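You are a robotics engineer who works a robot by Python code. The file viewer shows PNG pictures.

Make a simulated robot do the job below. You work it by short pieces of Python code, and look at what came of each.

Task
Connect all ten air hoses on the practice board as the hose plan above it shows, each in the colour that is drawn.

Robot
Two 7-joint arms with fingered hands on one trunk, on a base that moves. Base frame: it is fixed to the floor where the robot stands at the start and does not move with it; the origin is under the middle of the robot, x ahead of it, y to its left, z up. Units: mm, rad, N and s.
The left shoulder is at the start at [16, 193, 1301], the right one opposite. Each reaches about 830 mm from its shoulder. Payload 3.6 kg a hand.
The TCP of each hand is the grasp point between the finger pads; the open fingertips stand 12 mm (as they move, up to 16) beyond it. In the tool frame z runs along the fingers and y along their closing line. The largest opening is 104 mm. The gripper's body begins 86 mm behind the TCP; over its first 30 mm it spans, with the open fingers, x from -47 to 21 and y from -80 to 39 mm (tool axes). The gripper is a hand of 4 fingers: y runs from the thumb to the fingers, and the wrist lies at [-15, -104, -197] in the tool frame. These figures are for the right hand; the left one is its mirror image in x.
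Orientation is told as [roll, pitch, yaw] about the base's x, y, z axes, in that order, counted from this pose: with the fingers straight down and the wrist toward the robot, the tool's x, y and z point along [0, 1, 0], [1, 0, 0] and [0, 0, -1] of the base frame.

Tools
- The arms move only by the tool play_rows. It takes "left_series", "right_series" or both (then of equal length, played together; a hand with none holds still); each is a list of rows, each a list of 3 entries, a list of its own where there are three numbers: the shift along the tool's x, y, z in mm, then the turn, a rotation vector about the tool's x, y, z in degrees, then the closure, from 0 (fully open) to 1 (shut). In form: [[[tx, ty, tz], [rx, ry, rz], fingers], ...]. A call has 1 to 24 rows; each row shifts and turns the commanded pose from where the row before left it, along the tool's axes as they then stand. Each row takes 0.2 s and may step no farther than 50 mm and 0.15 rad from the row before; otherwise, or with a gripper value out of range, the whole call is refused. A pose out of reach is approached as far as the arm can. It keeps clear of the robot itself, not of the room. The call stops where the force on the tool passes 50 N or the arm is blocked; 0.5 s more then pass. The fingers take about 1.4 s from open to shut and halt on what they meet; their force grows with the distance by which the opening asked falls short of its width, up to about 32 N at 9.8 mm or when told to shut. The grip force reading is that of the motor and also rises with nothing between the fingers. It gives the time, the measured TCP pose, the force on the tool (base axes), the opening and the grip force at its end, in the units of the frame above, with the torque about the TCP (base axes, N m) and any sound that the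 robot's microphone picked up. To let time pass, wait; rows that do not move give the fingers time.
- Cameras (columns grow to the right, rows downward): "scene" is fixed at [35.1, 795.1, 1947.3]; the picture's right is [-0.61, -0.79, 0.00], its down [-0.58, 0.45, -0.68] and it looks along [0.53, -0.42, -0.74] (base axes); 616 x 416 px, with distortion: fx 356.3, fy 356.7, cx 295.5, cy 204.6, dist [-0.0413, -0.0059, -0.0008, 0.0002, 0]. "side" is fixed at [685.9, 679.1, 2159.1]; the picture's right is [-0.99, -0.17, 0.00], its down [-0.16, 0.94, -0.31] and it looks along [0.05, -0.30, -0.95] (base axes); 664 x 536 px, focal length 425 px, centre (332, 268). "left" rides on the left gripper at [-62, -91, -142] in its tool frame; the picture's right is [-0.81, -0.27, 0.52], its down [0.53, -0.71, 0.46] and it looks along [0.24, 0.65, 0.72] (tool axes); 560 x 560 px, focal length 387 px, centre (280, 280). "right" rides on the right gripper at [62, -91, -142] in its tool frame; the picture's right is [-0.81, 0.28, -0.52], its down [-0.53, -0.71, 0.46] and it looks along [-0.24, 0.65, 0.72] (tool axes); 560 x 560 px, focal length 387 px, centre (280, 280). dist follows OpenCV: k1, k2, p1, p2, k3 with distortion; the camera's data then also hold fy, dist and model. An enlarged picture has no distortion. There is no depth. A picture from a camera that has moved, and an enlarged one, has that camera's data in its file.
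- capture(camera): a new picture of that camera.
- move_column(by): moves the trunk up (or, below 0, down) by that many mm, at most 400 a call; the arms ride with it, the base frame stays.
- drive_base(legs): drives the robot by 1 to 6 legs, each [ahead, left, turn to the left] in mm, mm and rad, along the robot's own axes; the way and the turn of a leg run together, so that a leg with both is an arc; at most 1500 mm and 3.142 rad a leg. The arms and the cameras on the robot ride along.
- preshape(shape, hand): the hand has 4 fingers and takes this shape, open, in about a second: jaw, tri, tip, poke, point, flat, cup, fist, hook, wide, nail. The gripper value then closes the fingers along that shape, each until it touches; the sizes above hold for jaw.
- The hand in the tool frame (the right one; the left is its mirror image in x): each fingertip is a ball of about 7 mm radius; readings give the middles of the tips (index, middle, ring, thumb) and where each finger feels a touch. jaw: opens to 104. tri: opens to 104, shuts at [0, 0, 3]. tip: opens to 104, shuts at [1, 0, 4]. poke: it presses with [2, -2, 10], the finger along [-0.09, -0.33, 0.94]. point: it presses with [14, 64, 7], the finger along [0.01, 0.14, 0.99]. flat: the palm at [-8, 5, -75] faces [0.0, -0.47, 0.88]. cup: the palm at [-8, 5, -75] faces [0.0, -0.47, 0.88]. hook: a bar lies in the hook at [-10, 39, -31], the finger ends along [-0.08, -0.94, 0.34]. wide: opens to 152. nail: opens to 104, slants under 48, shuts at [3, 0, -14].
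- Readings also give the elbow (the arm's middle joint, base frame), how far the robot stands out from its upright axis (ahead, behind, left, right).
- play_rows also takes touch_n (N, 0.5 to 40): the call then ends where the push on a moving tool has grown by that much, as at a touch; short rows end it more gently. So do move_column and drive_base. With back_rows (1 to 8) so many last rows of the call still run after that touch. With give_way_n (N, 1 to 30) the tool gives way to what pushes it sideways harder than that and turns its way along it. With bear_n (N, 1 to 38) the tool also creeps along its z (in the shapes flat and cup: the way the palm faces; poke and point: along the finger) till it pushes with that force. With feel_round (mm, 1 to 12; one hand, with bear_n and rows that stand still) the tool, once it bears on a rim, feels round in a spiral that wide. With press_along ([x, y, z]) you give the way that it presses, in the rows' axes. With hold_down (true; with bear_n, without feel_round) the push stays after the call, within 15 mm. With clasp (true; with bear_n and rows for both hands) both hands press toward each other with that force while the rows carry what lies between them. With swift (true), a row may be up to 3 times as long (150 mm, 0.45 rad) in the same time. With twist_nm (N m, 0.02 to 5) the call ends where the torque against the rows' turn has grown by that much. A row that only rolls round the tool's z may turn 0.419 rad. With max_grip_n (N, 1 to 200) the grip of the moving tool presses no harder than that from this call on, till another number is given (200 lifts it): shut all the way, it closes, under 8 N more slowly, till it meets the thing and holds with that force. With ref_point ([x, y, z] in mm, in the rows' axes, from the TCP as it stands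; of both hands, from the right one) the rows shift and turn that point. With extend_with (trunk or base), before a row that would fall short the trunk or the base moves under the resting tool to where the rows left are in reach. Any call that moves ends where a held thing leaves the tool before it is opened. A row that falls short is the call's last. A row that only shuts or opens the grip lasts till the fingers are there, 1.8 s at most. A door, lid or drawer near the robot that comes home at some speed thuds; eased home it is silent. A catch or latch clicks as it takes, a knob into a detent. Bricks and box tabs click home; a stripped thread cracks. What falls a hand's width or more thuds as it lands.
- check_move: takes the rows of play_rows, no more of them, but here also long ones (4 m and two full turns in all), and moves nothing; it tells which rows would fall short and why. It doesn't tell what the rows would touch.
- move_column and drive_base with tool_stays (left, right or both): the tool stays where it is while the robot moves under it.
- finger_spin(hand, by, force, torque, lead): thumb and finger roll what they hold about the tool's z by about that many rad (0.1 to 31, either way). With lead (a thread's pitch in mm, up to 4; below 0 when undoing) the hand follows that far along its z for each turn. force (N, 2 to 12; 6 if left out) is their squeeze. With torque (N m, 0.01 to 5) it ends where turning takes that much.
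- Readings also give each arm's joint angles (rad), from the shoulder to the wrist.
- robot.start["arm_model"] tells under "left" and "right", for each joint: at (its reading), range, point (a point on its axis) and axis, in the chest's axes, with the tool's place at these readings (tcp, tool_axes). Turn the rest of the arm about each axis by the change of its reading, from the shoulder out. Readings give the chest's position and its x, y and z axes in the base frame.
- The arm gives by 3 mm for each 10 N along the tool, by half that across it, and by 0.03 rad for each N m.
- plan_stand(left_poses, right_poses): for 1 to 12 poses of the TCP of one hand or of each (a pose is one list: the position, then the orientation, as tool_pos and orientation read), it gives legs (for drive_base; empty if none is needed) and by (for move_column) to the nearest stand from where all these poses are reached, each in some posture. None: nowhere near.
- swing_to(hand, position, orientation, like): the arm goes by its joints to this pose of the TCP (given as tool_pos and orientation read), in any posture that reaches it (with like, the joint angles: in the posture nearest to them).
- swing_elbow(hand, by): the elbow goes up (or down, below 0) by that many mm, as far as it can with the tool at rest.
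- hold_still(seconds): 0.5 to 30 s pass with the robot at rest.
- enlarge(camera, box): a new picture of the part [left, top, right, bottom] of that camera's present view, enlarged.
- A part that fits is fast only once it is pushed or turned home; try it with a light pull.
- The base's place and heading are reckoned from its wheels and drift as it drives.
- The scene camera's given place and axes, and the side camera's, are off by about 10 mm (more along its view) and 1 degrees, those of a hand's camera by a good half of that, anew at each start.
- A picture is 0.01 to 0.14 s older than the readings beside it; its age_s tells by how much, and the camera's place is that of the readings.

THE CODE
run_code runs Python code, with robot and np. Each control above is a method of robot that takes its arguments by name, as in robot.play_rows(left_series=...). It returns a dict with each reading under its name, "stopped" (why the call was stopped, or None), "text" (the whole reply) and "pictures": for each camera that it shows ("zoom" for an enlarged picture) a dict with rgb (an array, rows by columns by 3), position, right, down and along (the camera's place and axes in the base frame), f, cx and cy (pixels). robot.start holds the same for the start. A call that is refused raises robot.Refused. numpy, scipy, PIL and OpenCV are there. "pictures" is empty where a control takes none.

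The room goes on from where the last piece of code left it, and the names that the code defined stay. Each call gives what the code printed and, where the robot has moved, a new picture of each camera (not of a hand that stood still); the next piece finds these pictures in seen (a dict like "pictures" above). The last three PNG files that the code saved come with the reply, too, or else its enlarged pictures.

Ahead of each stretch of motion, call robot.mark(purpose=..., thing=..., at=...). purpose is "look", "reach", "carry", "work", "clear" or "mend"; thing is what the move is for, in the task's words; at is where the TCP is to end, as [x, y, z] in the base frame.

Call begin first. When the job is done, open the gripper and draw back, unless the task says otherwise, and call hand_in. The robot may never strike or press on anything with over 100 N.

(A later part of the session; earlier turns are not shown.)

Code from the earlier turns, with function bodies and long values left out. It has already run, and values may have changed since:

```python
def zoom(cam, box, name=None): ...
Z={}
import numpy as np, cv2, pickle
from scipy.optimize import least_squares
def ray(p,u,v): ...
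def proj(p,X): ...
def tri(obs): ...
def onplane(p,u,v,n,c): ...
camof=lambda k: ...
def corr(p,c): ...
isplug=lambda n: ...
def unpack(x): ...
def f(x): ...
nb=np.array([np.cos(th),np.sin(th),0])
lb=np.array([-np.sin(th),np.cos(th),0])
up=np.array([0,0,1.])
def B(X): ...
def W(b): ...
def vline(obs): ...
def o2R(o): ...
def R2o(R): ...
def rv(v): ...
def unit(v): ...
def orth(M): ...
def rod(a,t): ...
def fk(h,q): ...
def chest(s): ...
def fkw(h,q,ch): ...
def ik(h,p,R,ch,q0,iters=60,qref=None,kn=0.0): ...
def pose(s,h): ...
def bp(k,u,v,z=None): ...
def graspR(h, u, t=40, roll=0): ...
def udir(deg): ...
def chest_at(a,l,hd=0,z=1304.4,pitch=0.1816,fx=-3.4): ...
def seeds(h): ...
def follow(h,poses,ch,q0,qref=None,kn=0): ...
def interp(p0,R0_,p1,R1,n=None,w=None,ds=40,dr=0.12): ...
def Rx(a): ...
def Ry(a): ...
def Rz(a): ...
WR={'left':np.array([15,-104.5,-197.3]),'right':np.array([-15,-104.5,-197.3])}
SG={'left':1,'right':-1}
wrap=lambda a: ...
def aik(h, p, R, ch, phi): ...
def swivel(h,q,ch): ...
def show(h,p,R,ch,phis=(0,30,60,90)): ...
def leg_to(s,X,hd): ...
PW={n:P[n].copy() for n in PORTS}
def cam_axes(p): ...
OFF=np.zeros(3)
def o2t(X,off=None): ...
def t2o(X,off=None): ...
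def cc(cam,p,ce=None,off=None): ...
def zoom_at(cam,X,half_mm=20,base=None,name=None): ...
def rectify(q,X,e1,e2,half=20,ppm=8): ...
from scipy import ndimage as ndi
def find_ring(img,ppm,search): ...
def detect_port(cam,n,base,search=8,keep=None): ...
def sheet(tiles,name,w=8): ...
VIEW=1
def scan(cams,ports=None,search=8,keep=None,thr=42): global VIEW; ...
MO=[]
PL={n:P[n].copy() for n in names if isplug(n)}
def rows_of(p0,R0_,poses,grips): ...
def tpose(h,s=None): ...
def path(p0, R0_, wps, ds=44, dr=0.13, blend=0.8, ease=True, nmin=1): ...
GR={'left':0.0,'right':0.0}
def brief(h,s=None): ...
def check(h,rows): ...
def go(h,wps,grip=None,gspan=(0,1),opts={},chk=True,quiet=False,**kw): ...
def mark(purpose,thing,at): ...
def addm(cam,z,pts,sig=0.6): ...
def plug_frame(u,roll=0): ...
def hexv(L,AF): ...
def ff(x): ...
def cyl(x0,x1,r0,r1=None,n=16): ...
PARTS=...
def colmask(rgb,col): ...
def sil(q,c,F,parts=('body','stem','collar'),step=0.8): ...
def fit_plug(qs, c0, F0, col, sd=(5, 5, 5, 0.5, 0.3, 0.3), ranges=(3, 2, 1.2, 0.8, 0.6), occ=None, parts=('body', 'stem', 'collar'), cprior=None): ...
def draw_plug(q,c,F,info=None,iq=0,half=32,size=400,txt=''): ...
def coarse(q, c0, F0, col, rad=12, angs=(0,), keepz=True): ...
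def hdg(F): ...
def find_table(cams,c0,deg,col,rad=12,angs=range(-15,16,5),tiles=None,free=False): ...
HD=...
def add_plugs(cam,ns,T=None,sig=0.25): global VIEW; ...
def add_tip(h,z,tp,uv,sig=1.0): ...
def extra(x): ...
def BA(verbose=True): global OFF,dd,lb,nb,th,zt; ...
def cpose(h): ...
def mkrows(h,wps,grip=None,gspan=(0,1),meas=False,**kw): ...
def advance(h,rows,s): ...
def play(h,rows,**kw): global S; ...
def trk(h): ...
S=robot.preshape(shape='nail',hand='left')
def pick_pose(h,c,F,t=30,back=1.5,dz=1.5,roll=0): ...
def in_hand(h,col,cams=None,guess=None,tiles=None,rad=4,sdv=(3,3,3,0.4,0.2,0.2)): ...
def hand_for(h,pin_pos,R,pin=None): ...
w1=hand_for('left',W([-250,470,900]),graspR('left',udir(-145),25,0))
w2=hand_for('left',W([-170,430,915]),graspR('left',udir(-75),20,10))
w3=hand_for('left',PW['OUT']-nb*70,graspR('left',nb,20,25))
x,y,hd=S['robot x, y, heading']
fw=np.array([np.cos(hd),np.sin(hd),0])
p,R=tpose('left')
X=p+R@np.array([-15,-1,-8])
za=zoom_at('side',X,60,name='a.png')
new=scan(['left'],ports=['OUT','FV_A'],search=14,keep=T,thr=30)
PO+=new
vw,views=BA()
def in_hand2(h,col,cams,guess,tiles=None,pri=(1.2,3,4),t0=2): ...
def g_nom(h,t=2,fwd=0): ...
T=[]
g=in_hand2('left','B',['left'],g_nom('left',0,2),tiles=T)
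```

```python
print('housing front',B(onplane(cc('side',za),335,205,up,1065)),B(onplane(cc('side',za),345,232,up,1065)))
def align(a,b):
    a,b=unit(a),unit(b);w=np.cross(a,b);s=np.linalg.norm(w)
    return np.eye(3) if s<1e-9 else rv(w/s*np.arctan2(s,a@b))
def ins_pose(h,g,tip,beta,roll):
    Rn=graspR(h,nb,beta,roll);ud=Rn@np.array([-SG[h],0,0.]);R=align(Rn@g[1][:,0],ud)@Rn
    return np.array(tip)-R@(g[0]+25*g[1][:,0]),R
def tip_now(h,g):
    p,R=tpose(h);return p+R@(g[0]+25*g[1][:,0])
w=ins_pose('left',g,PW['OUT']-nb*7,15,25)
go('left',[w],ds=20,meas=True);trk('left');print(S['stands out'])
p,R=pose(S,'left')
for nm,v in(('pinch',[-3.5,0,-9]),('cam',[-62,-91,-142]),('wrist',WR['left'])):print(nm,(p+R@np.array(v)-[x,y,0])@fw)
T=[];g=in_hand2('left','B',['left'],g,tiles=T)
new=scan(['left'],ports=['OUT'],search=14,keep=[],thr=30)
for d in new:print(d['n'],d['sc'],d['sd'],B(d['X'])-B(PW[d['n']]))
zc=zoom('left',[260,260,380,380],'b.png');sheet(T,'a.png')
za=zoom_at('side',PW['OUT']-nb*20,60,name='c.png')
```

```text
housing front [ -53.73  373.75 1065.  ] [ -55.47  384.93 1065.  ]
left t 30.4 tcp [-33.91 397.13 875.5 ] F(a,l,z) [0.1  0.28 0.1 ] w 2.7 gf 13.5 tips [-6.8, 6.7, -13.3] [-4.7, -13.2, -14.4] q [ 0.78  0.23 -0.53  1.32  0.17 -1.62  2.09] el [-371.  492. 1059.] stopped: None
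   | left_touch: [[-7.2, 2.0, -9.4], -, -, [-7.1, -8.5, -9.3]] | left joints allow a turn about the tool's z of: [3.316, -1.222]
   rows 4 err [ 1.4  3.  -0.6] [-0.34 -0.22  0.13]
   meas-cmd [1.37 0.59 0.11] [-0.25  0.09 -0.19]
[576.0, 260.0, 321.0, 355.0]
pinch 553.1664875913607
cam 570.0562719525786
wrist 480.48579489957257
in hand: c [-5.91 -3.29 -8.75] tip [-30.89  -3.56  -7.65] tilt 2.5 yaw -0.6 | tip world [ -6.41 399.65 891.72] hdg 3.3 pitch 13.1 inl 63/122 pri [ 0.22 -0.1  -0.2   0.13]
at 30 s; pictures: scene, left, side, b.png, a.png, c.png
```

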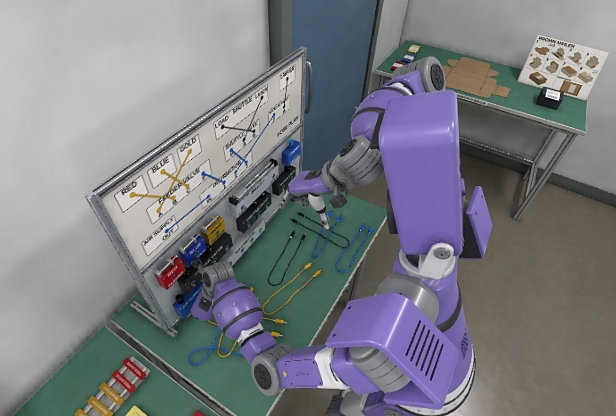

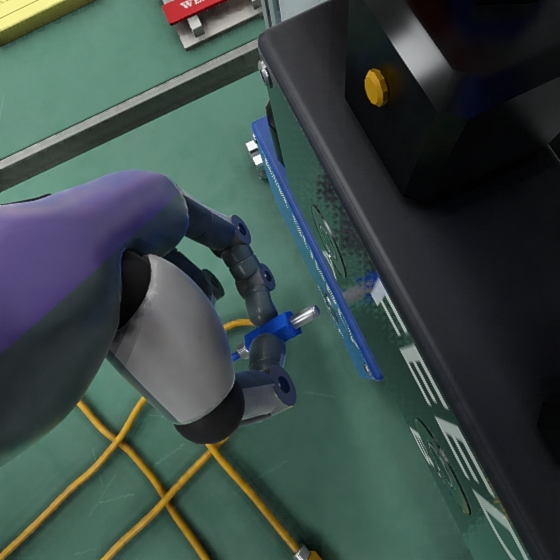

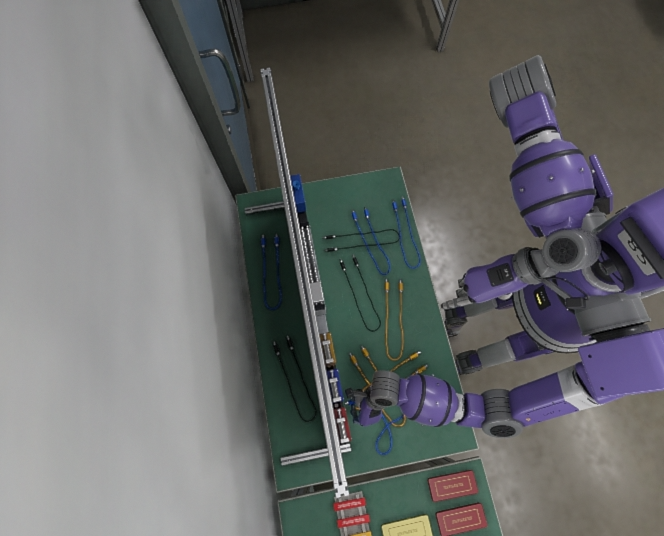

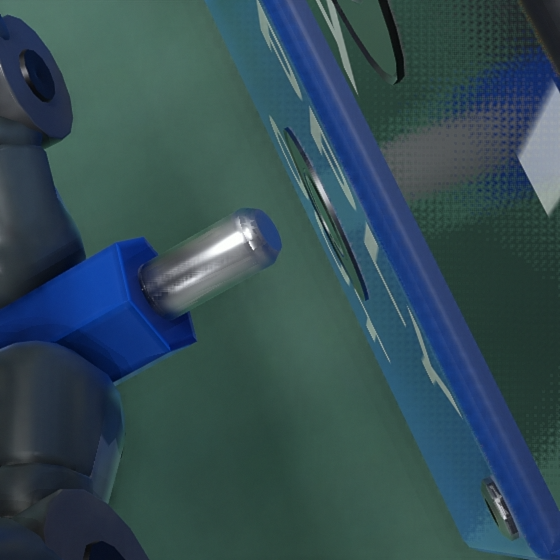

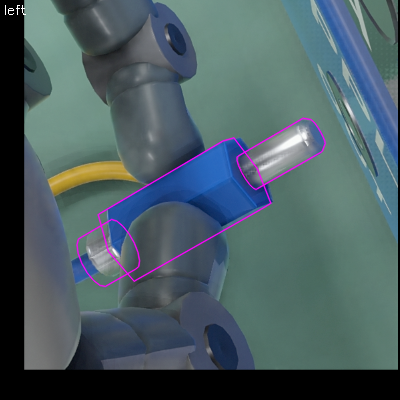

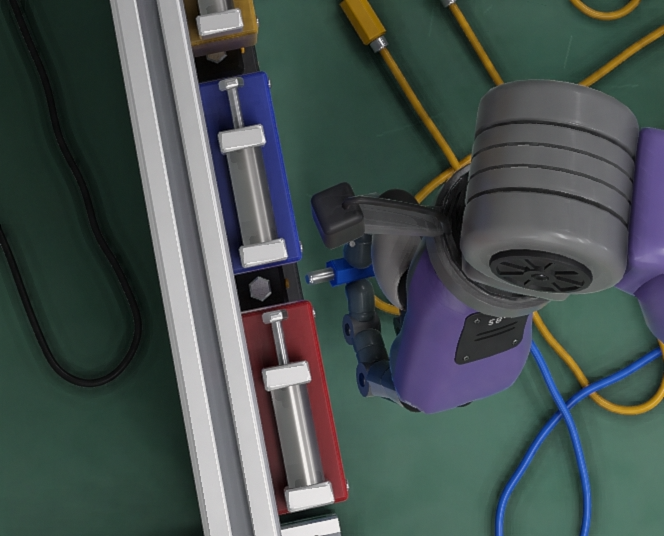

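```python
lib6=r'''
HV=PARTS['body'];HN=np.c_[np.zeros(6),np.cos(np.radians(30+60*np.arange(6))),np.sin(np.radians(30+60*np.arange(6)))]
def inner(q,c,F,H,step=0.8):
    o=F.T@(q['position']-c);vis=HN@o-6>0;ppm=q['f']/((c-q['position'])@q['along']);E=[]
    for i in range(6):
        j=(i+1)%6
        if vis[i] and vis[j] and min(HN[i]@unit(o),HN[j]@unit(o))>0.15:E.append((HV[j],HV[6+j]))
        if vis[i] and o[0]-12>0.08*np.linalg.norm(o):E.append((HV[i],HV[j]))
        if vis[i] and -o[0]-12>0.08*np.linalg.norm(o):E.append((HV[6+i],HV[6+j]))
    out=[]
    for A_,B_ in E:
        ua,ub=proj(q,c+F@A_),proj(q,c+F@B_);d=ub-ua;L=np.linalg.norm(d);n=np.array([d[1],-d[0]])/L;m=max(1,int(L/ppm/step))
        for t in (np.arange(m)+.5)/m:out.append((A_+(B_-A_)*t,n,'inner'))
    return out
def sil2(q,c,F,parts):
    sm,ppm,H=sil(q,c,F,[k for k in parts if k!='inner'])
    o=F.T@(q['position']-c)
    if 'stem' in parts and o[0]>12:   # stem sides in front of the front face
        s_=unit(np.cross([1,0,0],o))
        for sg in(1,-1):
            ua,ub=proj(q,c+F@(np.array([12,0,0])+3*sg*s_)),proj(q,c+F@(np.array([24,0,0])+3*sg*s_));d=unit(ub-ua);n=np.array([d[1],-d[0]])
            for x_ in(12.5,13.3):sm.append((np.array([x_,0,0])+3*sg*s_,n,'stem'))
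    if 'inner' in parts:sm+=inner(q,c,F,H)
    return sm,ppm,H
def fit_plug(qs,c0,F0,col,sd=(5,5,5,0.5,0.3,0.3),ranges=(3,2,1.2,0.8,0.6),occ=None,parts=('body','stem','collar'),cprior=None):
    x=np.zeros(6);sd=np.array(sd,float)
    def po(x):return c0+F0@x[:3],F0@rv([0,x[4],x[5]])@Rx(x[3])
    ims=[]
    for q in qs:
        ppm=q['f']/((c0-q['position'])@q['along']);sg=max(0.8,0.13*ppm)
        ims.append((cv2.GaussianBlur(np.sqrt(q['rgb'].astype(np.float32)),(0,0),sg),cv2.GaussianBlur(colmask(q['rgb'],col),(0,0),sg)))
    for rg in ranges:
        c,F=po(x);data=[]
        for iq,(q,(f,m)) in enumerate(zip(qs,ims)):
            sm,ppm,_=sil2(q,c,F,parts);V=np.array([s[0] for s in sm]);N=np.array([s[1] for s in sm]);body=np.array([s[2]=='body' for s in sm]);inn=np.array([s[2]=='inner' for s in sm])
            uv=proj(q,c+V@F.T);tt=np.linspace(-rg,rg,int(2*rg/0.05)+1);G=uv[:,None,:]+N[:,None,:]*tt[None,:,None]*ppm-0.5
            pr=np.stack([ndi.map_coordinates(f[...,i],[G[...,1],G[...,0]],order=1,mode='nearest') for i in range(3)],-1)
            pm=ndi.map_coordinates(m,[G[...,1],G[...,0]],order=1,mode='nearest')
            g=np.linalg.norm(np.gradient(pr,tt,axis=1),axis=-1);gm=-np.gradient(pm,tt,axis=1)
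            gb=g*np.clip(ndi.maximum_filter1d(gm,11,axis=1),0,1);gi=g*(ndi.minimum_filter1d(pm,15,axis=1)>0.7)
            sc=np.where(body[:,None],gb,np.where(inn[:,None],gi,g))*np.exp(-0.5*(tt/(rg*0.9))**2)
            k=sc.argmax(1);best=sc.max(1);ok=(k>0)&(k<len(tt)-1)&(best>np.where(inn,0.7,1.0))
            h_,w_=m.shape;ok&=(uv[:,0]>2)&(uv[:,1]>2)&(uv[:,0]<w_-2)&(uv[:,1]<h_-2)
            if occ is not None and occ[iq] is not None:ok&=~occ[iq](c+V@F.T,uv)
            data.append((q,V[ok],N[ok],uv[ok]+N[ok]*tt[k[ok],None]*ppm,ppm,len(ok)))
        def res(x):
            c,F=po(x);r=[(((proj(q,c+V@F.T)-T)*N).sum(1))/ppm/0.25 for q,V,N,T,ppm,_ in data]
            r=np.concatenate(r);r=np.sign(r)*np.sqrt(np.log1p((r/(rg*1.2))**2))*(rg*1.2)
            return np.r_[r,x/sd,[] if cprior is None else cprior(c,F)]
        s=least_squares(res,x,x_scale=[1,1,1,.1,.1,.1]);x=s.x
    c,F=po(x);n=sum(len(d[1]) for d in data);r=s.fun[:n]
    return c,F,dict(inl=int((np.abs(r)<0.6).sum()),n=sum(d[5] for d in data),data=data,x=x,r=r)
def draw_plug(q,c,F,info=None,iq=0,half=28,size=400,txt=''):
    uvc=proj(q,c+F[:,0]*4);ppm=q['f']/((c-q['position'])@q['along']);k=size/(2*half*ppm)
    M=np.float32([[k,0,size/2-k*uvc[0]],[0,k,size/2-k*uvc[1]]]);M2=M.copy();M2[:,2]+=0.5*k-0.5
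    im=cv2.warpAffine(q['rgb'],M2,(size,size),flags=cv2.INTER_LINEAR);im=(255*(im/255.)**0.7).astype(np.uint8)
    sm,_,H=sil2(q,c,F,('body','stem','collar','inner'))
    for s in sm:
        u=proj(q,c+F@s[0])*k+M[:,2]-0.5;cv2.circle(im,(int(u[0]*16),int(u[1]*16)),12,(255,0,255) if s[2]!='inner' else (255,255,255),-1,cv2.LINE_AA,4)
    cv2.putText(im,txt,(3,14),0,0.45,(255,255,255))
    return im
NOTCH={'left':np.array([-4.5,-2.4,-8.4]),'right':np.array([4.5,-2.4,-8.4])}
def in_hand2(h,col,cams,guess,tiles=None,pri=(1.0,3,4),t0=2,wt=2,size=400,quiet=False):
    p,R=tpose(h);m=NOTCH[h];sg=-SG[h]
    c0=p+R@guess[0];F0=R@guess[1]
    qs=[cc(cam,zoom_at(cam,c0+F0[:,0]*4,26)) for cam in cams];best=None
    def cp(c,F):
        ct=R.T@(c-p);u=R.T@F[:,0];k=ct+u*((m-ct)@u)
        return [(k[1]-m[1])/pri[0],(k[2]-m[2])/pri[0],np.degrees(np.arcsin(u[1]))/pri[1],(np.degrees(np.arctan2(u[2],sg*u[0]))-t0)/pri[2]]
    for ro in(0,0.25,-0.25,0.52):
        c,F,info=fit_plug(qs,c0,F0@Rx(ro),col,sd=(5,5,5,0.5,0.3,0.3),ranges=(3,2,1.3,0.8),cprior=lambda c,F:3*np.array(cp(c,F)))
        c,F,info=fit_plug(qs,c,F,col,sd=(5,5,5,0.5,0.3,0.3),ranges=(1.5,1,0.7,0.5),cprior=lambda c,F:wt*np.array(cp(c,F)),parts=('body','stem','collar','inner'))
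        if best is None or info['inl']>best[2]['inl']:best=(c,F,info)
    c,F,info=best;g=(R.T@(c-p),R.T@F)
    if not quiet:print('in hand: c',g[0],'tip',g[0]+25*g[1][:,0],'tilt %.1f yaw %.1f'%(np.degrees(np.arctan2(g[1][2,0],abs(g[1][0,0]))),np.degrees(np.arcsin(g[1][1,0]))),'| tip world',B(c+25*F[:,0]),'hdg %.1f pitch %.1f'%(hdg(F),np.degrees(np.arcsin(F[2,0]))),'inl %d/%d'%(info['inl'],info['n']))
    if tiles is not None:tiles+=[draw_plug(q,c,F,txt=cam,size=size) for q,cam in zip(qs,cams)]
    return g
'''
exec(lib6)
T=[]
g=in_hand2('left','B',['left'],g,tiles=T,size=600)
g2=in_hand2('left','B',['left'],g,tiles=T,wt=0.3,size=600)
sheet(T,'a.png');print(B(PW['OUT']))
q=cc('left',zc);X=onplane(q,326,214,up,PW['OUT'][2]);print('port seen at',B(X))
```

```text
in hand: c [-5.89 -2.63 -7.76] tip [-30.87  -3.73  -7.9 ] tilt -0.3 yaw -2.5 | tip world [ -6.51 399.6  892.  ] hdg 2.8 pitch 16.5 inl 96/170
in hand: c [-5.14 -0.4  -4.8 ] tip [-30.06  -2.15  -5.67] tilt -2.0 yaw -4.0 | tip world [ -6.62 400.04 889.18] hdg 2.1 pitch 18.7 inl 107/172
[ -0.   399.72 891.8 ]
port seen at [ -1.09 398.55 891.8 ]
at 30 s; pictures: a.png
```

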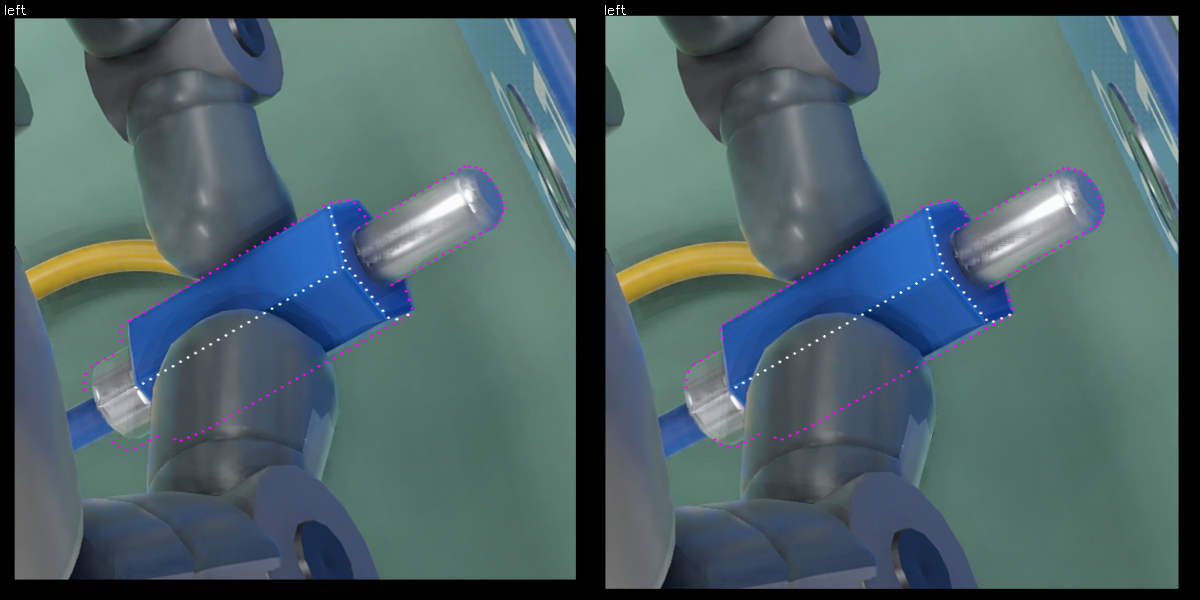

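```python
def set_dims(Lb,AF,Ls,rs,Lc,rc):
    global HV,DIM
    DIM=(Lb,AF,Ls,rs,Lc,rc)
    PARTS.update(body=hexv(Lb,AF),stem=np.r_[cyl(Lb/2,Lb/2+Ls-1,rs),cyl(Lb/2+Ls,Lb/2+Ls,rs-0.9)[:16]],collar=cyl(-Lb/2-Lc,-Lb/2,rc),hose=cyl(-26,-Lb/2-Lc,2.3));HV=PARTS['body']
def dimfit(q,c,F,col):
    c,F,info=fit_plug([q],c,F,col,sd=(5,5,0.02,0.1,0.002,0.3),ranges=(2,1.2,0.8))
    c,F,info=fit_plug([q],c,F,col,sd=(5,5,0.02,0.1,0.002,0.3),ranges=(1.0,),parts=('body','stem','collar','inner'))
    _,V,N,T_,ppm,_=info['data'][0]
    def res(x):
        V2=V.copy();rad=np.hypot(V[:,1],V[:,2]);stem=V[:,0]>12.01;col_=V[:,0]<-12.01;body=~stem&~col_
        V2[body,0]*=x[0]/24;V2[body,1:]*=x[1]/12
        V2[stem,0]=x[0]/2+(V[stem,0]-12)*x[2]/13;V2[stem,1:]*=x[3]/3
        V2[col_,0]=-x[0]/2+(V[col_,0]+12)*x[4]/6;V2[col_,1:]*=x[5]/4.5
        F2=F@Rz(x[8]);return ((proj(q,c+F@[x[6],x[7],0]+V2@F2.T)-T_)*N).sum(1)/ppm
    s=least_squares(res,[24,12,13,3,6,4.5,0,0,0],loss='cauchy',f_scale=0.1);return s.x[:6],c,F
T=[]
for cam,n in(('scene','Y3a'),('scene','Y3b'),('scene','B1b'),('right','B1a'),('right','B1b'),('right','Y3a'),('side','Y1a'),('side','Y1b'),('side','Y3a'),('side','B2a')):
    q=cc(cam,zoom_at(cam,PL[n],30));c_,F_,sc=coarse(q,PL[n],plug_frame(udir(HD[n])),n[0],6,(-4,0,4))
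    d,c_,F_=dimfit(q,c_,F_,n[0]);print(cam,n,d,round(sc,2));T.append(draw_plug(q,c_,F_,size=240))
q=cc('left',Z['p1']);c_,F_,sc=coarse(q,PL['B3b'],plug_frame(udir(-158)),'B',6);print('p1',dimfit(q,c_,F_,'B')[0])
sheet(T,'a.png',5)
```

```text
scene Y3a [24.41 11.65 13.07  2.89  5.06  4.35] 0.87
scene Y3b [24.29 11.67 13.14  2.84  5.61  4.57] 0.86
scene B1b [24.67 11.96 13.11  2.62  5.4   4.31] 0.74
right B1a [23.81 11.88 13.23  2.94  6.47  4.13] 0.77
right B1b [23.77 11.9  13.29  2.95  6.55  4.09] 0.77
right Y3a [  23.9    11.66 2985.34    3.01    5.99    4.12] 0.89
side Y1a [24.48 11.87 12.67  2.95  5.96  4.39] 0.89
side Y1b [24.25 11.91 12.87  2.77  6.02  4.26] 0.89
side Y3a [24.09 11.92 13.02  2.64  5.57  4.43] 0.87
side B2a [23.97 11.84 13.02  2.86  5.44  4.14] 0.77
p1 [24.97 11.83 12.9   2.97  5.71  4.15]
at 30 s; pictures: a.png
```

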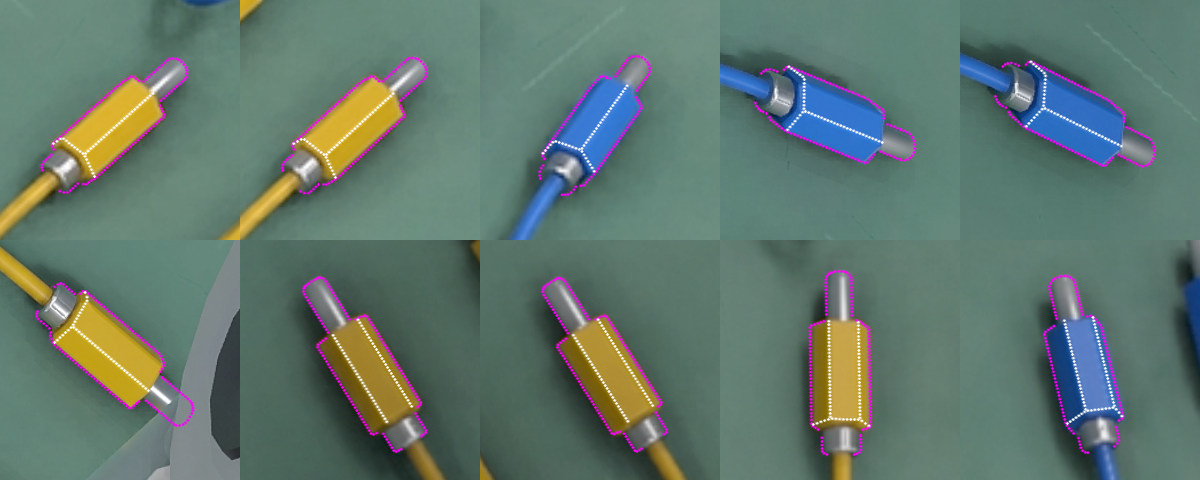

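```python
set_dims(24,11.85,13,2.97,6,4.15)
T=[]
g=in_hand2('left','B',['left'],g,tiles=T,size=500)
g2=in_hand2('left','B',['left'],g2,tiles=T,wt=0.3,size=500)
sheet(T,'a.png')
```

```text
in hand: c [-6.01 -2.5  -7.78] tip [-30.97  -3.95  -8.18] tilt -0.9 yaw -3.3 | tip world [ -6.5  399.53 892.36] hdg 2.3 pitch 17.4 inl 96/170
in hand: c [-5.19 -0.19 -4.8 ] tip [-30.08  -2.22  -5.79] tilt -2.3 yaw -4.7 | tip world [ -6.63 400.04 889.33] hdg 1.6 pitch 19.2 inl 113/171
at 30 s; pictures: a.png
```

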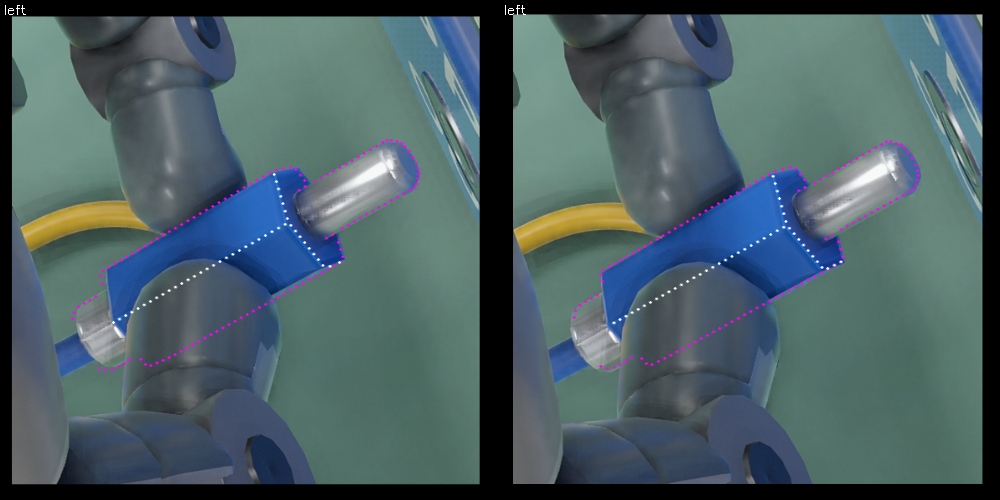

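```python
def Bv(v):v=np.array(v,float);return v[0]*nb+v[1]*lb+v[2]*up
mark('work','blue air hose into AIR SUPPLY OUT',PW['OUT']-nb*12)
p,R=cpose('left');pstart=tpose('left')[0]
go('left',[(p+Bv([2,-1.2,2.2]),R),(p+Bv([9,-1.2,2.2]),R)],ds=2,ease=False,blend=0,opts=dict(touch_n=2.0));trk('left')
print('moved',B(tpose('left')[0])-B(pstart))
zc=zoom('left',[250,255,370,375],'a.png')
```

```text
left t 32.2 tcp [-29.37 392.98 876.6 ] F(a,l,z) [-0.21  0.29 -0.6 ] w 3.2 gf 18.2 tips [-4.0, 7.1, -12.7] [-4.7, -13.2, -14.4] q [ 0.8   0.21 -0.53  1.29  0.16 -1.61  2.09] el [-368.  489. 1063.] stopped: stopped in row 6 (left hand): the force on the tool changed by as much as was asked; the commanded pose now lies on the row's line, as far along as the tool got
   | left_touch: [[-3.7, 2.9, -8.9], -, -, [-3.6, -8.1, -7.8]] | left joints allow a turn about the tool's z of: [3.142, -1.047] | stopped in row 6 (left hand): the force on the tool changed by as much as was asked; the commanded pose now lies on the row's line, as far along as the tool got
   rows 6 err [-2.1 -3.3 -1. ] [-0.27 -0.03 -0.14]
   meas-cmd [-0.   -2.36 -0.99] [-0.27 -0.03 -0.14]
moved [ 4.54 -4.15  1.1 ]
at 32 s; pictures: scene, left, side, a.png
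```

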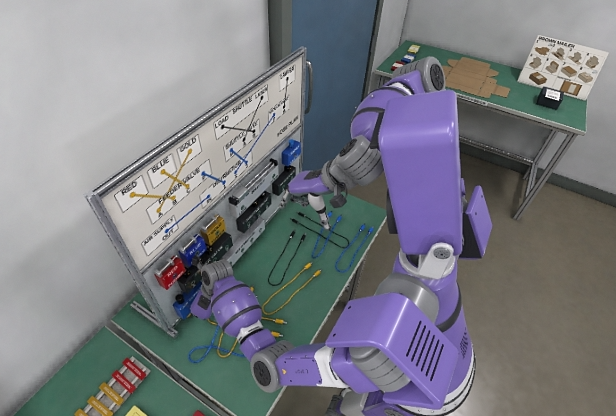

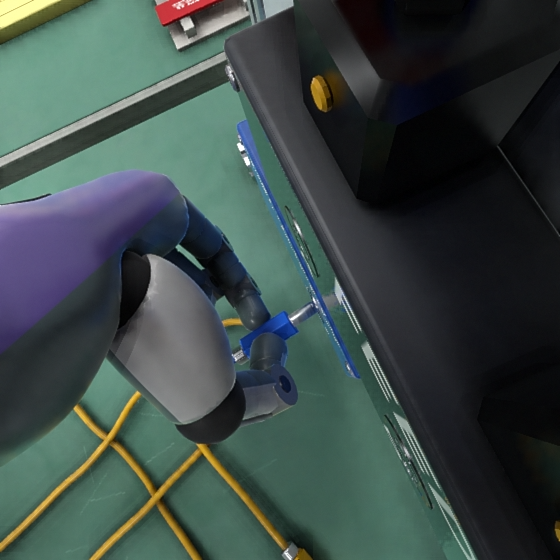

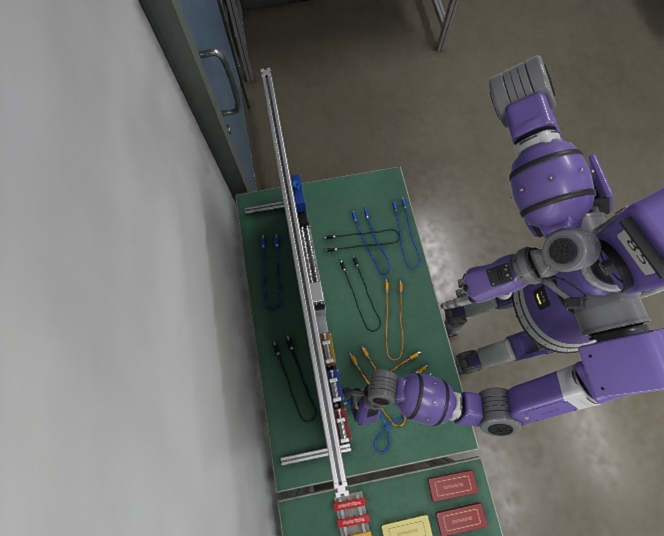

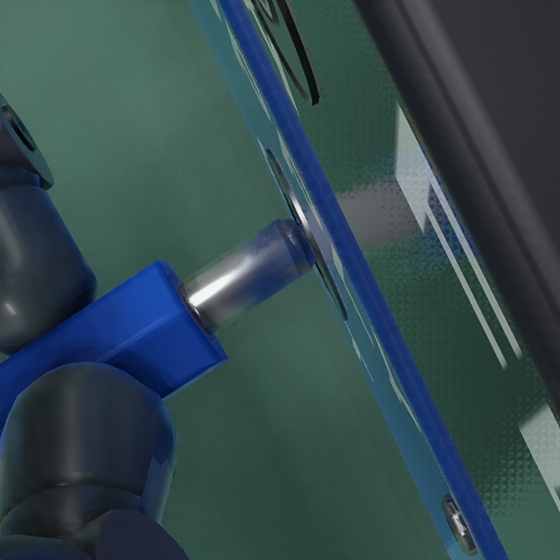

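```python
T=[]
g=in_hand2('left','B',['left'],g_nom('left',0,2),tiles=T,size=500,pri=(1.5,6,6))
g2=in_hand2('left','B',['left'],g,tiles=T,wt=0.3,size=500,pri=(1.5,6,6))
sheet(T,'a.png')
q=cc('left',zc);X=onplane(q,308,235,up,PW['OUT'][2]);print('port seen at',B(X))
za=zoom_at('side',PW['OUT']-nb*20,40,name='b.png')
```

```text
in hand: c [-6.47 -1.06 -8.83] tip [-31.25   1.27  -6.46] tilt 5.4 yaw 5.4 | tip world [ -1.07 399.47 889.89] hdg 7.5 pitch 8.0 inl 98/174
in hand: c [-6.33 -0.87 -8.55] tip [-31.07   1.64  -5.95] tilt 6.0 yaw 5.7 | tip world [ -1.09 399.57 889.25] hdg 7.7 pitch 7.3 inl 98/174
port seen at [ -0.54 399.31 891.8 ]
at 32 s; pictures: a.png, b.png
```

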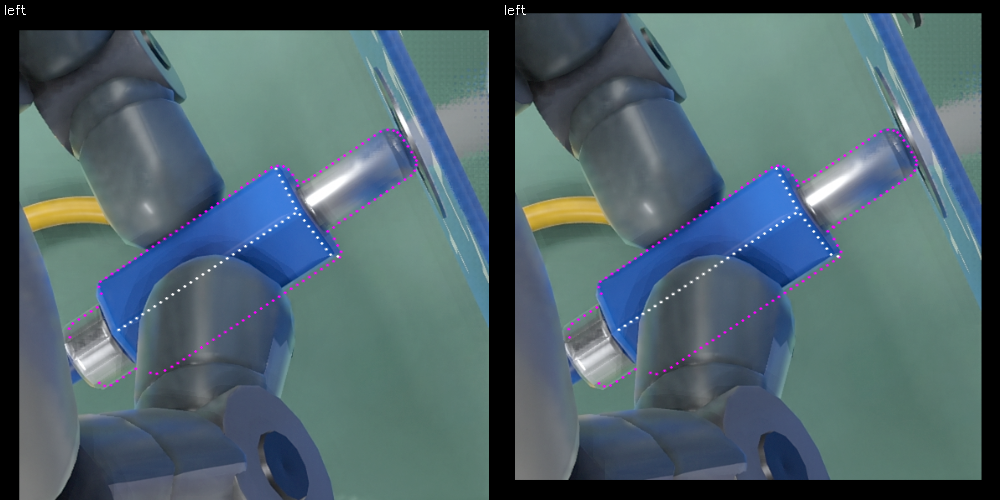

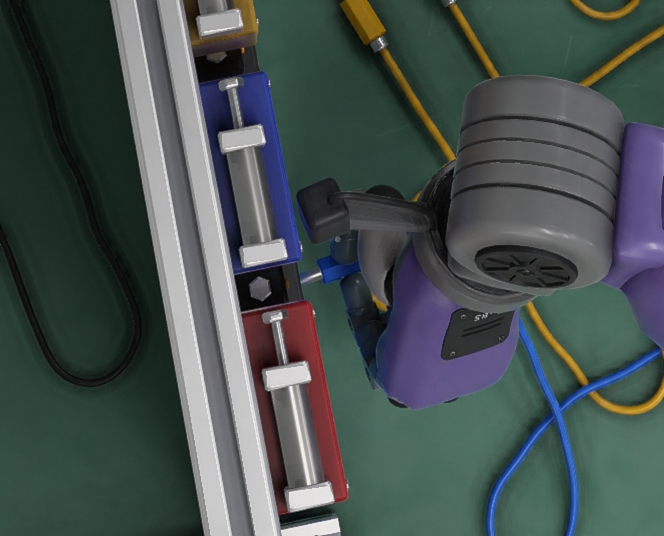

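```python
def meanF(h):
    F=np.array(S.get(h+'_mean force',S[h+'_contact_force']));F=Rz(OFF[2])@F;return np.array([F@nb,F@lb,F[2]])
def nudge(h,d,rot=None,pivot=None,n=2,still=3,grip=None,**kw):
    p,R=cpose(h);pm=tpose(h)[0];w=np.zeros(3) if rot is None else Bv(np.radians(rot));pv=p if pivot is None else pivot+(p-pm)
    seq=[(pv+rv(w*k/n)@(p-pv)+Bv(d)*k/n,rv(w*k/n)@R) for k in range(1,n+1)];seq+=[seq[-1]]*still
    play(h,rows_of(p,R,seq,[GR[h] if grip is None else grip]*len(seq)),**kw)
    print('moved',B(tpose(h)[0])-B(pm),'F',meanF(h),'gf',S[h+'_gripper_force'],'w',S[h+'_grip_width'],'tips',S[h+'_fingertips'][0],S[h+'_fingertips'][3],S['stopped'] or '',[l for l in S['text'].split('\n') if 'sound' in l or 'heard' in l or 'click' in l])
nudge('left',[3.5,0,0.5]);trk('left')
T=[];g=in_hand2('left','B',['left'],g,tiles=T,wt=0.5,size=600,pri=(1.5,6,6));sheet(T,'a.png')
```

```text
moved [3.21 0.3  0.6 ] F [-3.04 -0.59  1.94] gf 30.5 w 2.6 tips [-4.0, 7.1, -12.7] [-4.7, -13.2, -14.4]  []
   meas-cmd [-0.29 -2.06 -0.89] [-0.24 -0.13 -0.21]
in hand: c [-4.88 -0.47 -7.01] tip [-29.69   1.94  -5.1 ] tilt 4.4 yaw 5.5 | tip world [  1.03 399.64 888.67] hdg 8.1 pitch 9.0 inl 103/174
at 33 s; pictures: scene, side, a.png
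```

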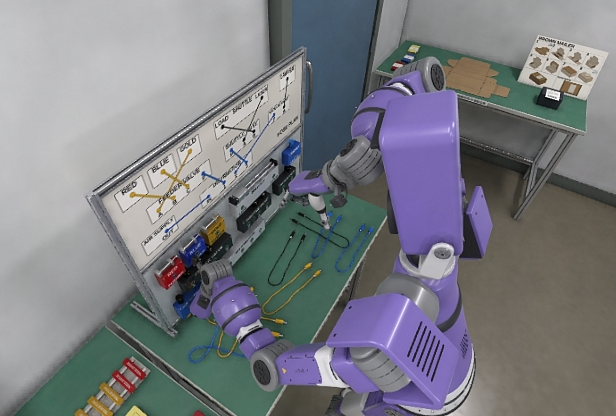

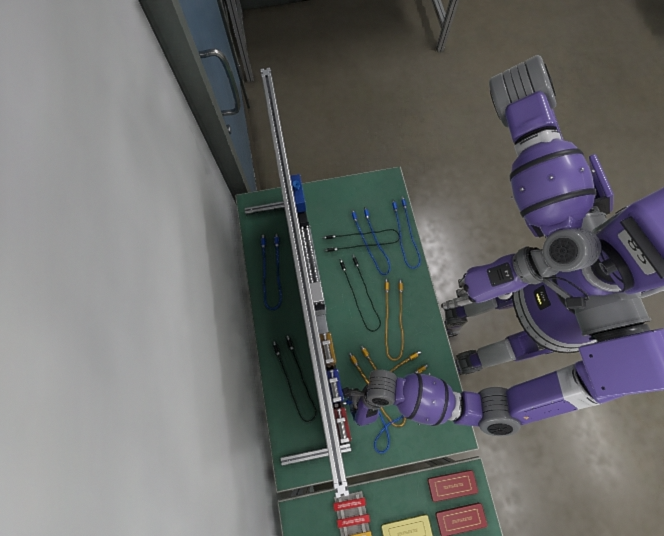

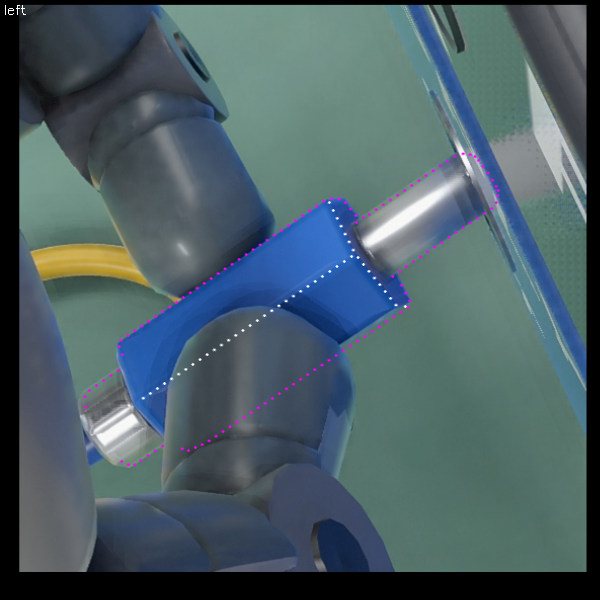

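```python
def cam_clear(h):
    p,R=tpose(h);X=B(p+R@np.array([-62*SG[h],-91,-142]));return X+[6,0,0]
print('cam',cam_clear('left'))
p,R=tpose('left');ax=R[:,1];axB=np.array([ax@nb,ax@lb,ax[2]]);print(axB)
pin=p+R@g[0]
nudge('left',[1.5,1.0,3.0],rot=-2.0*axB,pivot=pin,n=3,max_grip_n=10);print('cam',cam_clear('left'))
T=[];g=in_hand2('left','B',['left'],g,tiles=T,wt=0.5,size=600,pri=(1.5,6,10));sheet(T,'a.png')
```

```text
cam [  -3.01  374.73 1055.11]
[ 0.04  0.91 -0.42]
moved [1.95 2.37 1.7 ] F [-1.92 -0.03 -0.12] gf 4.4 w 3.7 tips [-4.1, 7.2, -12.7] [-4.1, -13.1, -15.6]  []
cam [  -6.69  376.28 1057.17]
in hand: c [-4.36 -0.6  -4.77] tip [-29.12   0.15  -1.42] tilt 7.7 yaw 1.7 | tip world [  3.03 399.12 888.7 ] hdg 3.9 pitch 9.6 inl 110/173
at 35 s; pictures: scene, side, a.png
```

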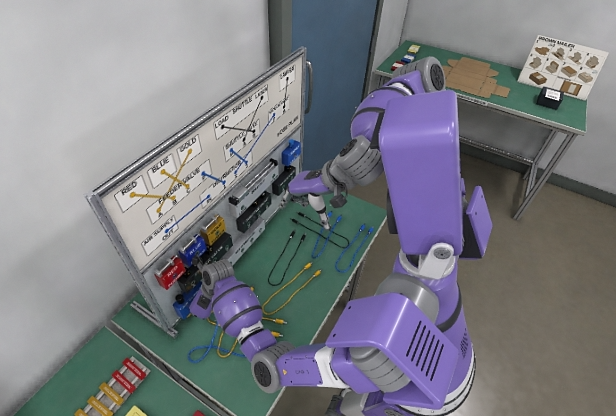

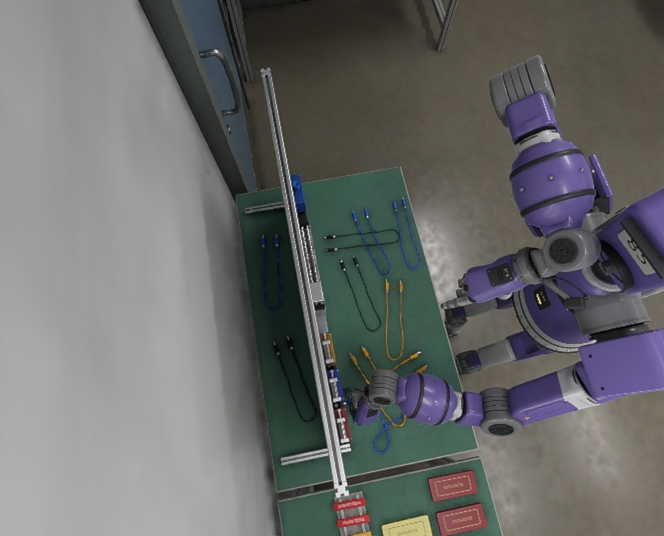

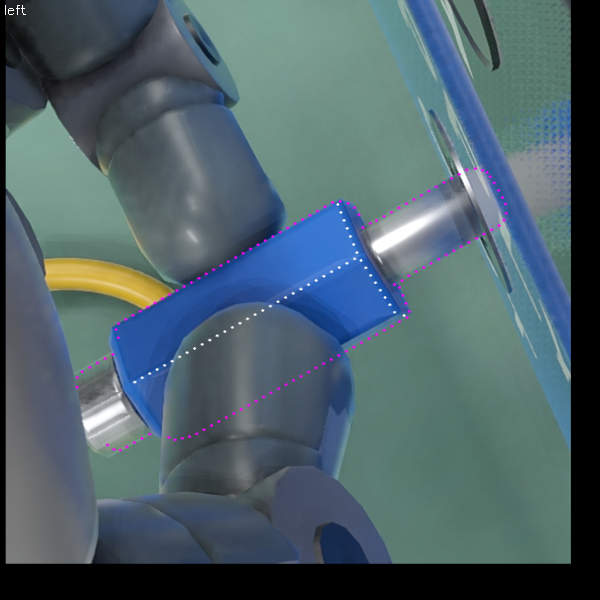

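```python
p,R=tpose('left');pin=p+R@NOTCH['left'];print('pinch rel port',B(pin)-B(PW['OUT']))
nudge('left',[4,1.0,3.0],rot=-3.0*axB,pivot=pin,n=4);print('cam',cam_clear('left'))
p,R=tpose('left');pin=p+R@NOTCH['left'];print('pinch rel port',B(pin)-B(PW['OUT']))
zc=zoom('left',[220,260,360,400],'a.png')
```

```text
pinch rel port [-22.63  -2.43  -3.34]
moved [3.14 0.96 3.  ] F [-2.92 -1.55 -0.98] gf 10.0 w 3.6 tips [-4.1, 7.2, -12.7] [-2.9, -13.2, -15.2]  []
cam [ -11.1   378.09 1060.59]
pinch rel port [-19.95  -1.4   -0.29]
at 37 s; pictures: scene, side, a.png
```

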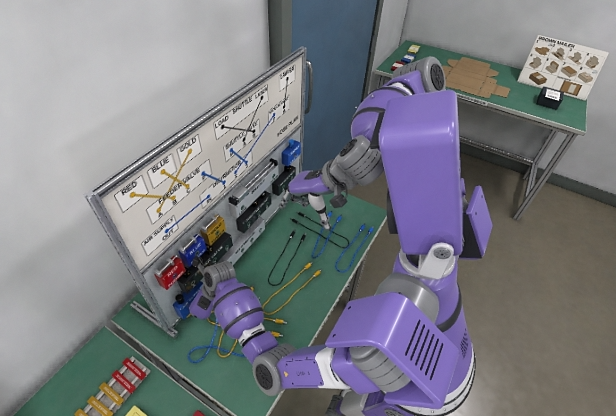

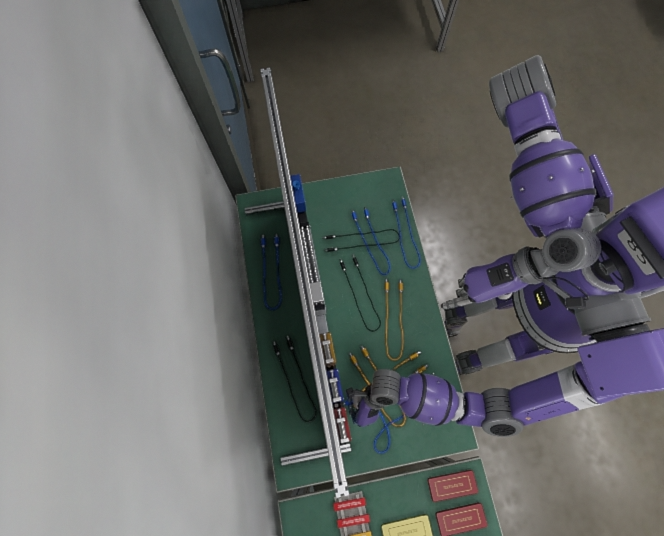

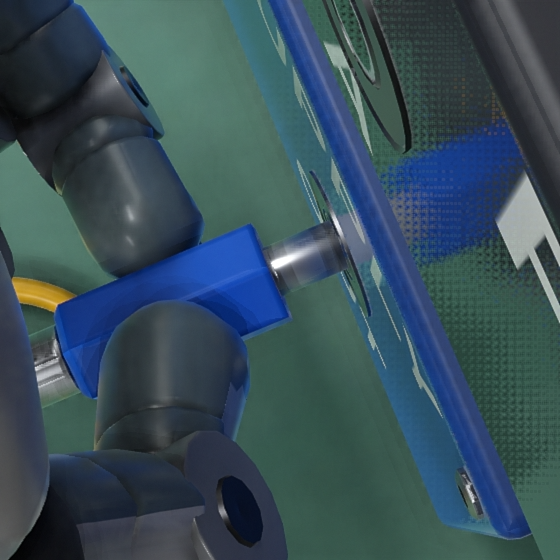

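```python
nudge('left',[11,-0.7,-0.3],rot=-1.5*axB,pivot=pin,n=6,touch_n=16,max_grip_n=20);print('cam',cam_clear('left'));brief('left')
p,R=tpose('left');pin=p+R@NOTCH['left'];print('pinch rel port',B(pin)-B(PW['OUT']))
zc=zoom('left',[220,260,360,400],'a.png')
```

```text
moved [ 4.48  0.57 -1.1 ] F [-15.78  -0.65   0.29] gf 19.7 w 3.3 tips [-4.1, 7.2, -12.7] [-1.4, -11.7, -14.8]  []
cam [  -9.48  378.46 1059.51]
left t 38.7 tcp [-16.6  397.17 880.8 ] F(a,l,z) [-15.21  -0.72   0.8 ] w 3.3 gf 19.7 tips [-4.1, 7.2, -12.7] [-1.4, -11.7, -14.8] q [ 0.78  0.21 -0.53  1.31  0.1  -1.54  2.15] el [-372.  487. 1057.] stopped: None
   | left_mean force: [-14.56, -6.13, 0.29] | left_touch: [[-3.9, 3.8, -8.9], -, -, [-3.5, -8.2, -10.1]] | right_mean force: [-0.01, 0.12, -0.13] | left joints allow a turn about the tool's z of: [3.316, -1.222]
pinch rel port [-15.66  -0.84  -1.37]
at 39 s; pictures: scene, left, side, a.png
```

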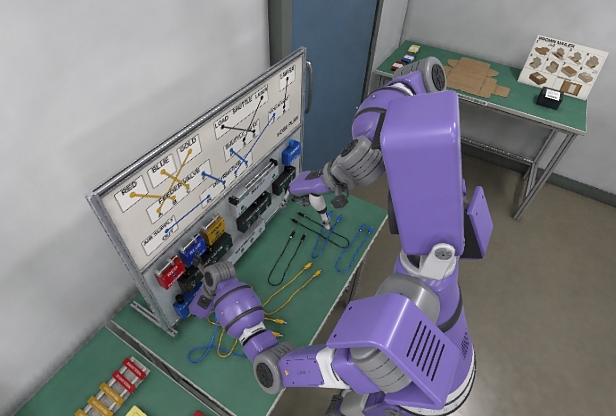

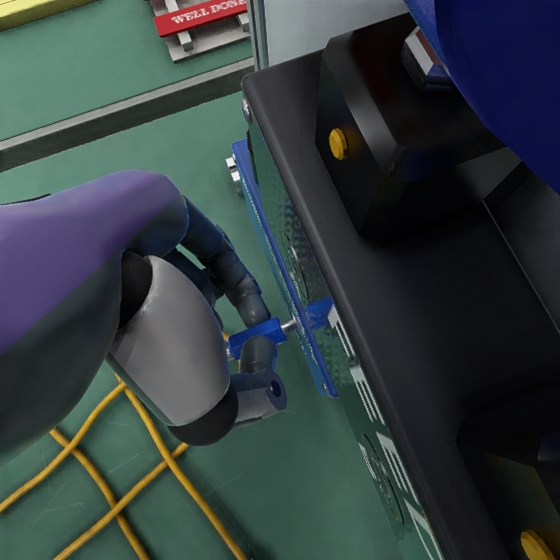

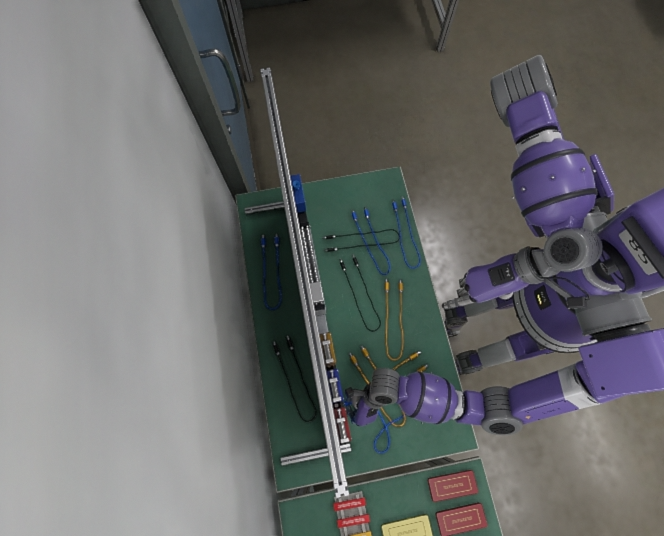

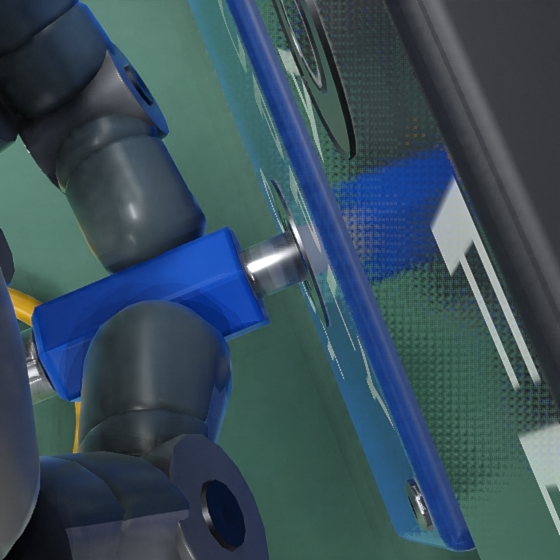

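```python
nudge('left',[5,-0.3,0.3],n=4,max_grip_n=32);print('cam',cam_clear('left'));brief('left')
p,R=tpose('left');pin=p+R@NOTCH['left'];print('pinch rel port',B(pin)-B(PW['OUT']))
zc=zoom('left',[220,260,360,400],'a.png')
```

```text
moved [ 5.1  -0.63  1.  ] F [-21.88   0.81   2.09] gf 31.8 w 2.2 tips [-3.1, 8.0, -12.7] [3.0, -12.1, -15.0]  []
cam [  -4.3   377.48 1060.47]
left t 40.2 tcp [-11.49 396.55 881.8 ] F(a,l,z) [-21.82   0.46   1.6 ] w 2.2 gf 31.8 tips [-3.1, 8.0, -12.7] [3.0, -12.1, -15.0] q [ 0.8   0.2  -0.52  1.28  0.1  -1.54  2.15] el [-368.  482. 1060.] stopped: None
   | left_mean force: [-20.78, -6.9, 2.09] | left_touch: [[-1.7, 4.2, -8.4], -, -, [1.3, -6.8, -10.1]] | right_mean force: [-0.06, -0.46, -0.26] | left joints allow a turn about the tool's z of: [3.142, -1.047]
pinch rel port [-10.56  -1.47  -0.36]
at 40 s; pictures: scene, left, side, a.png
```

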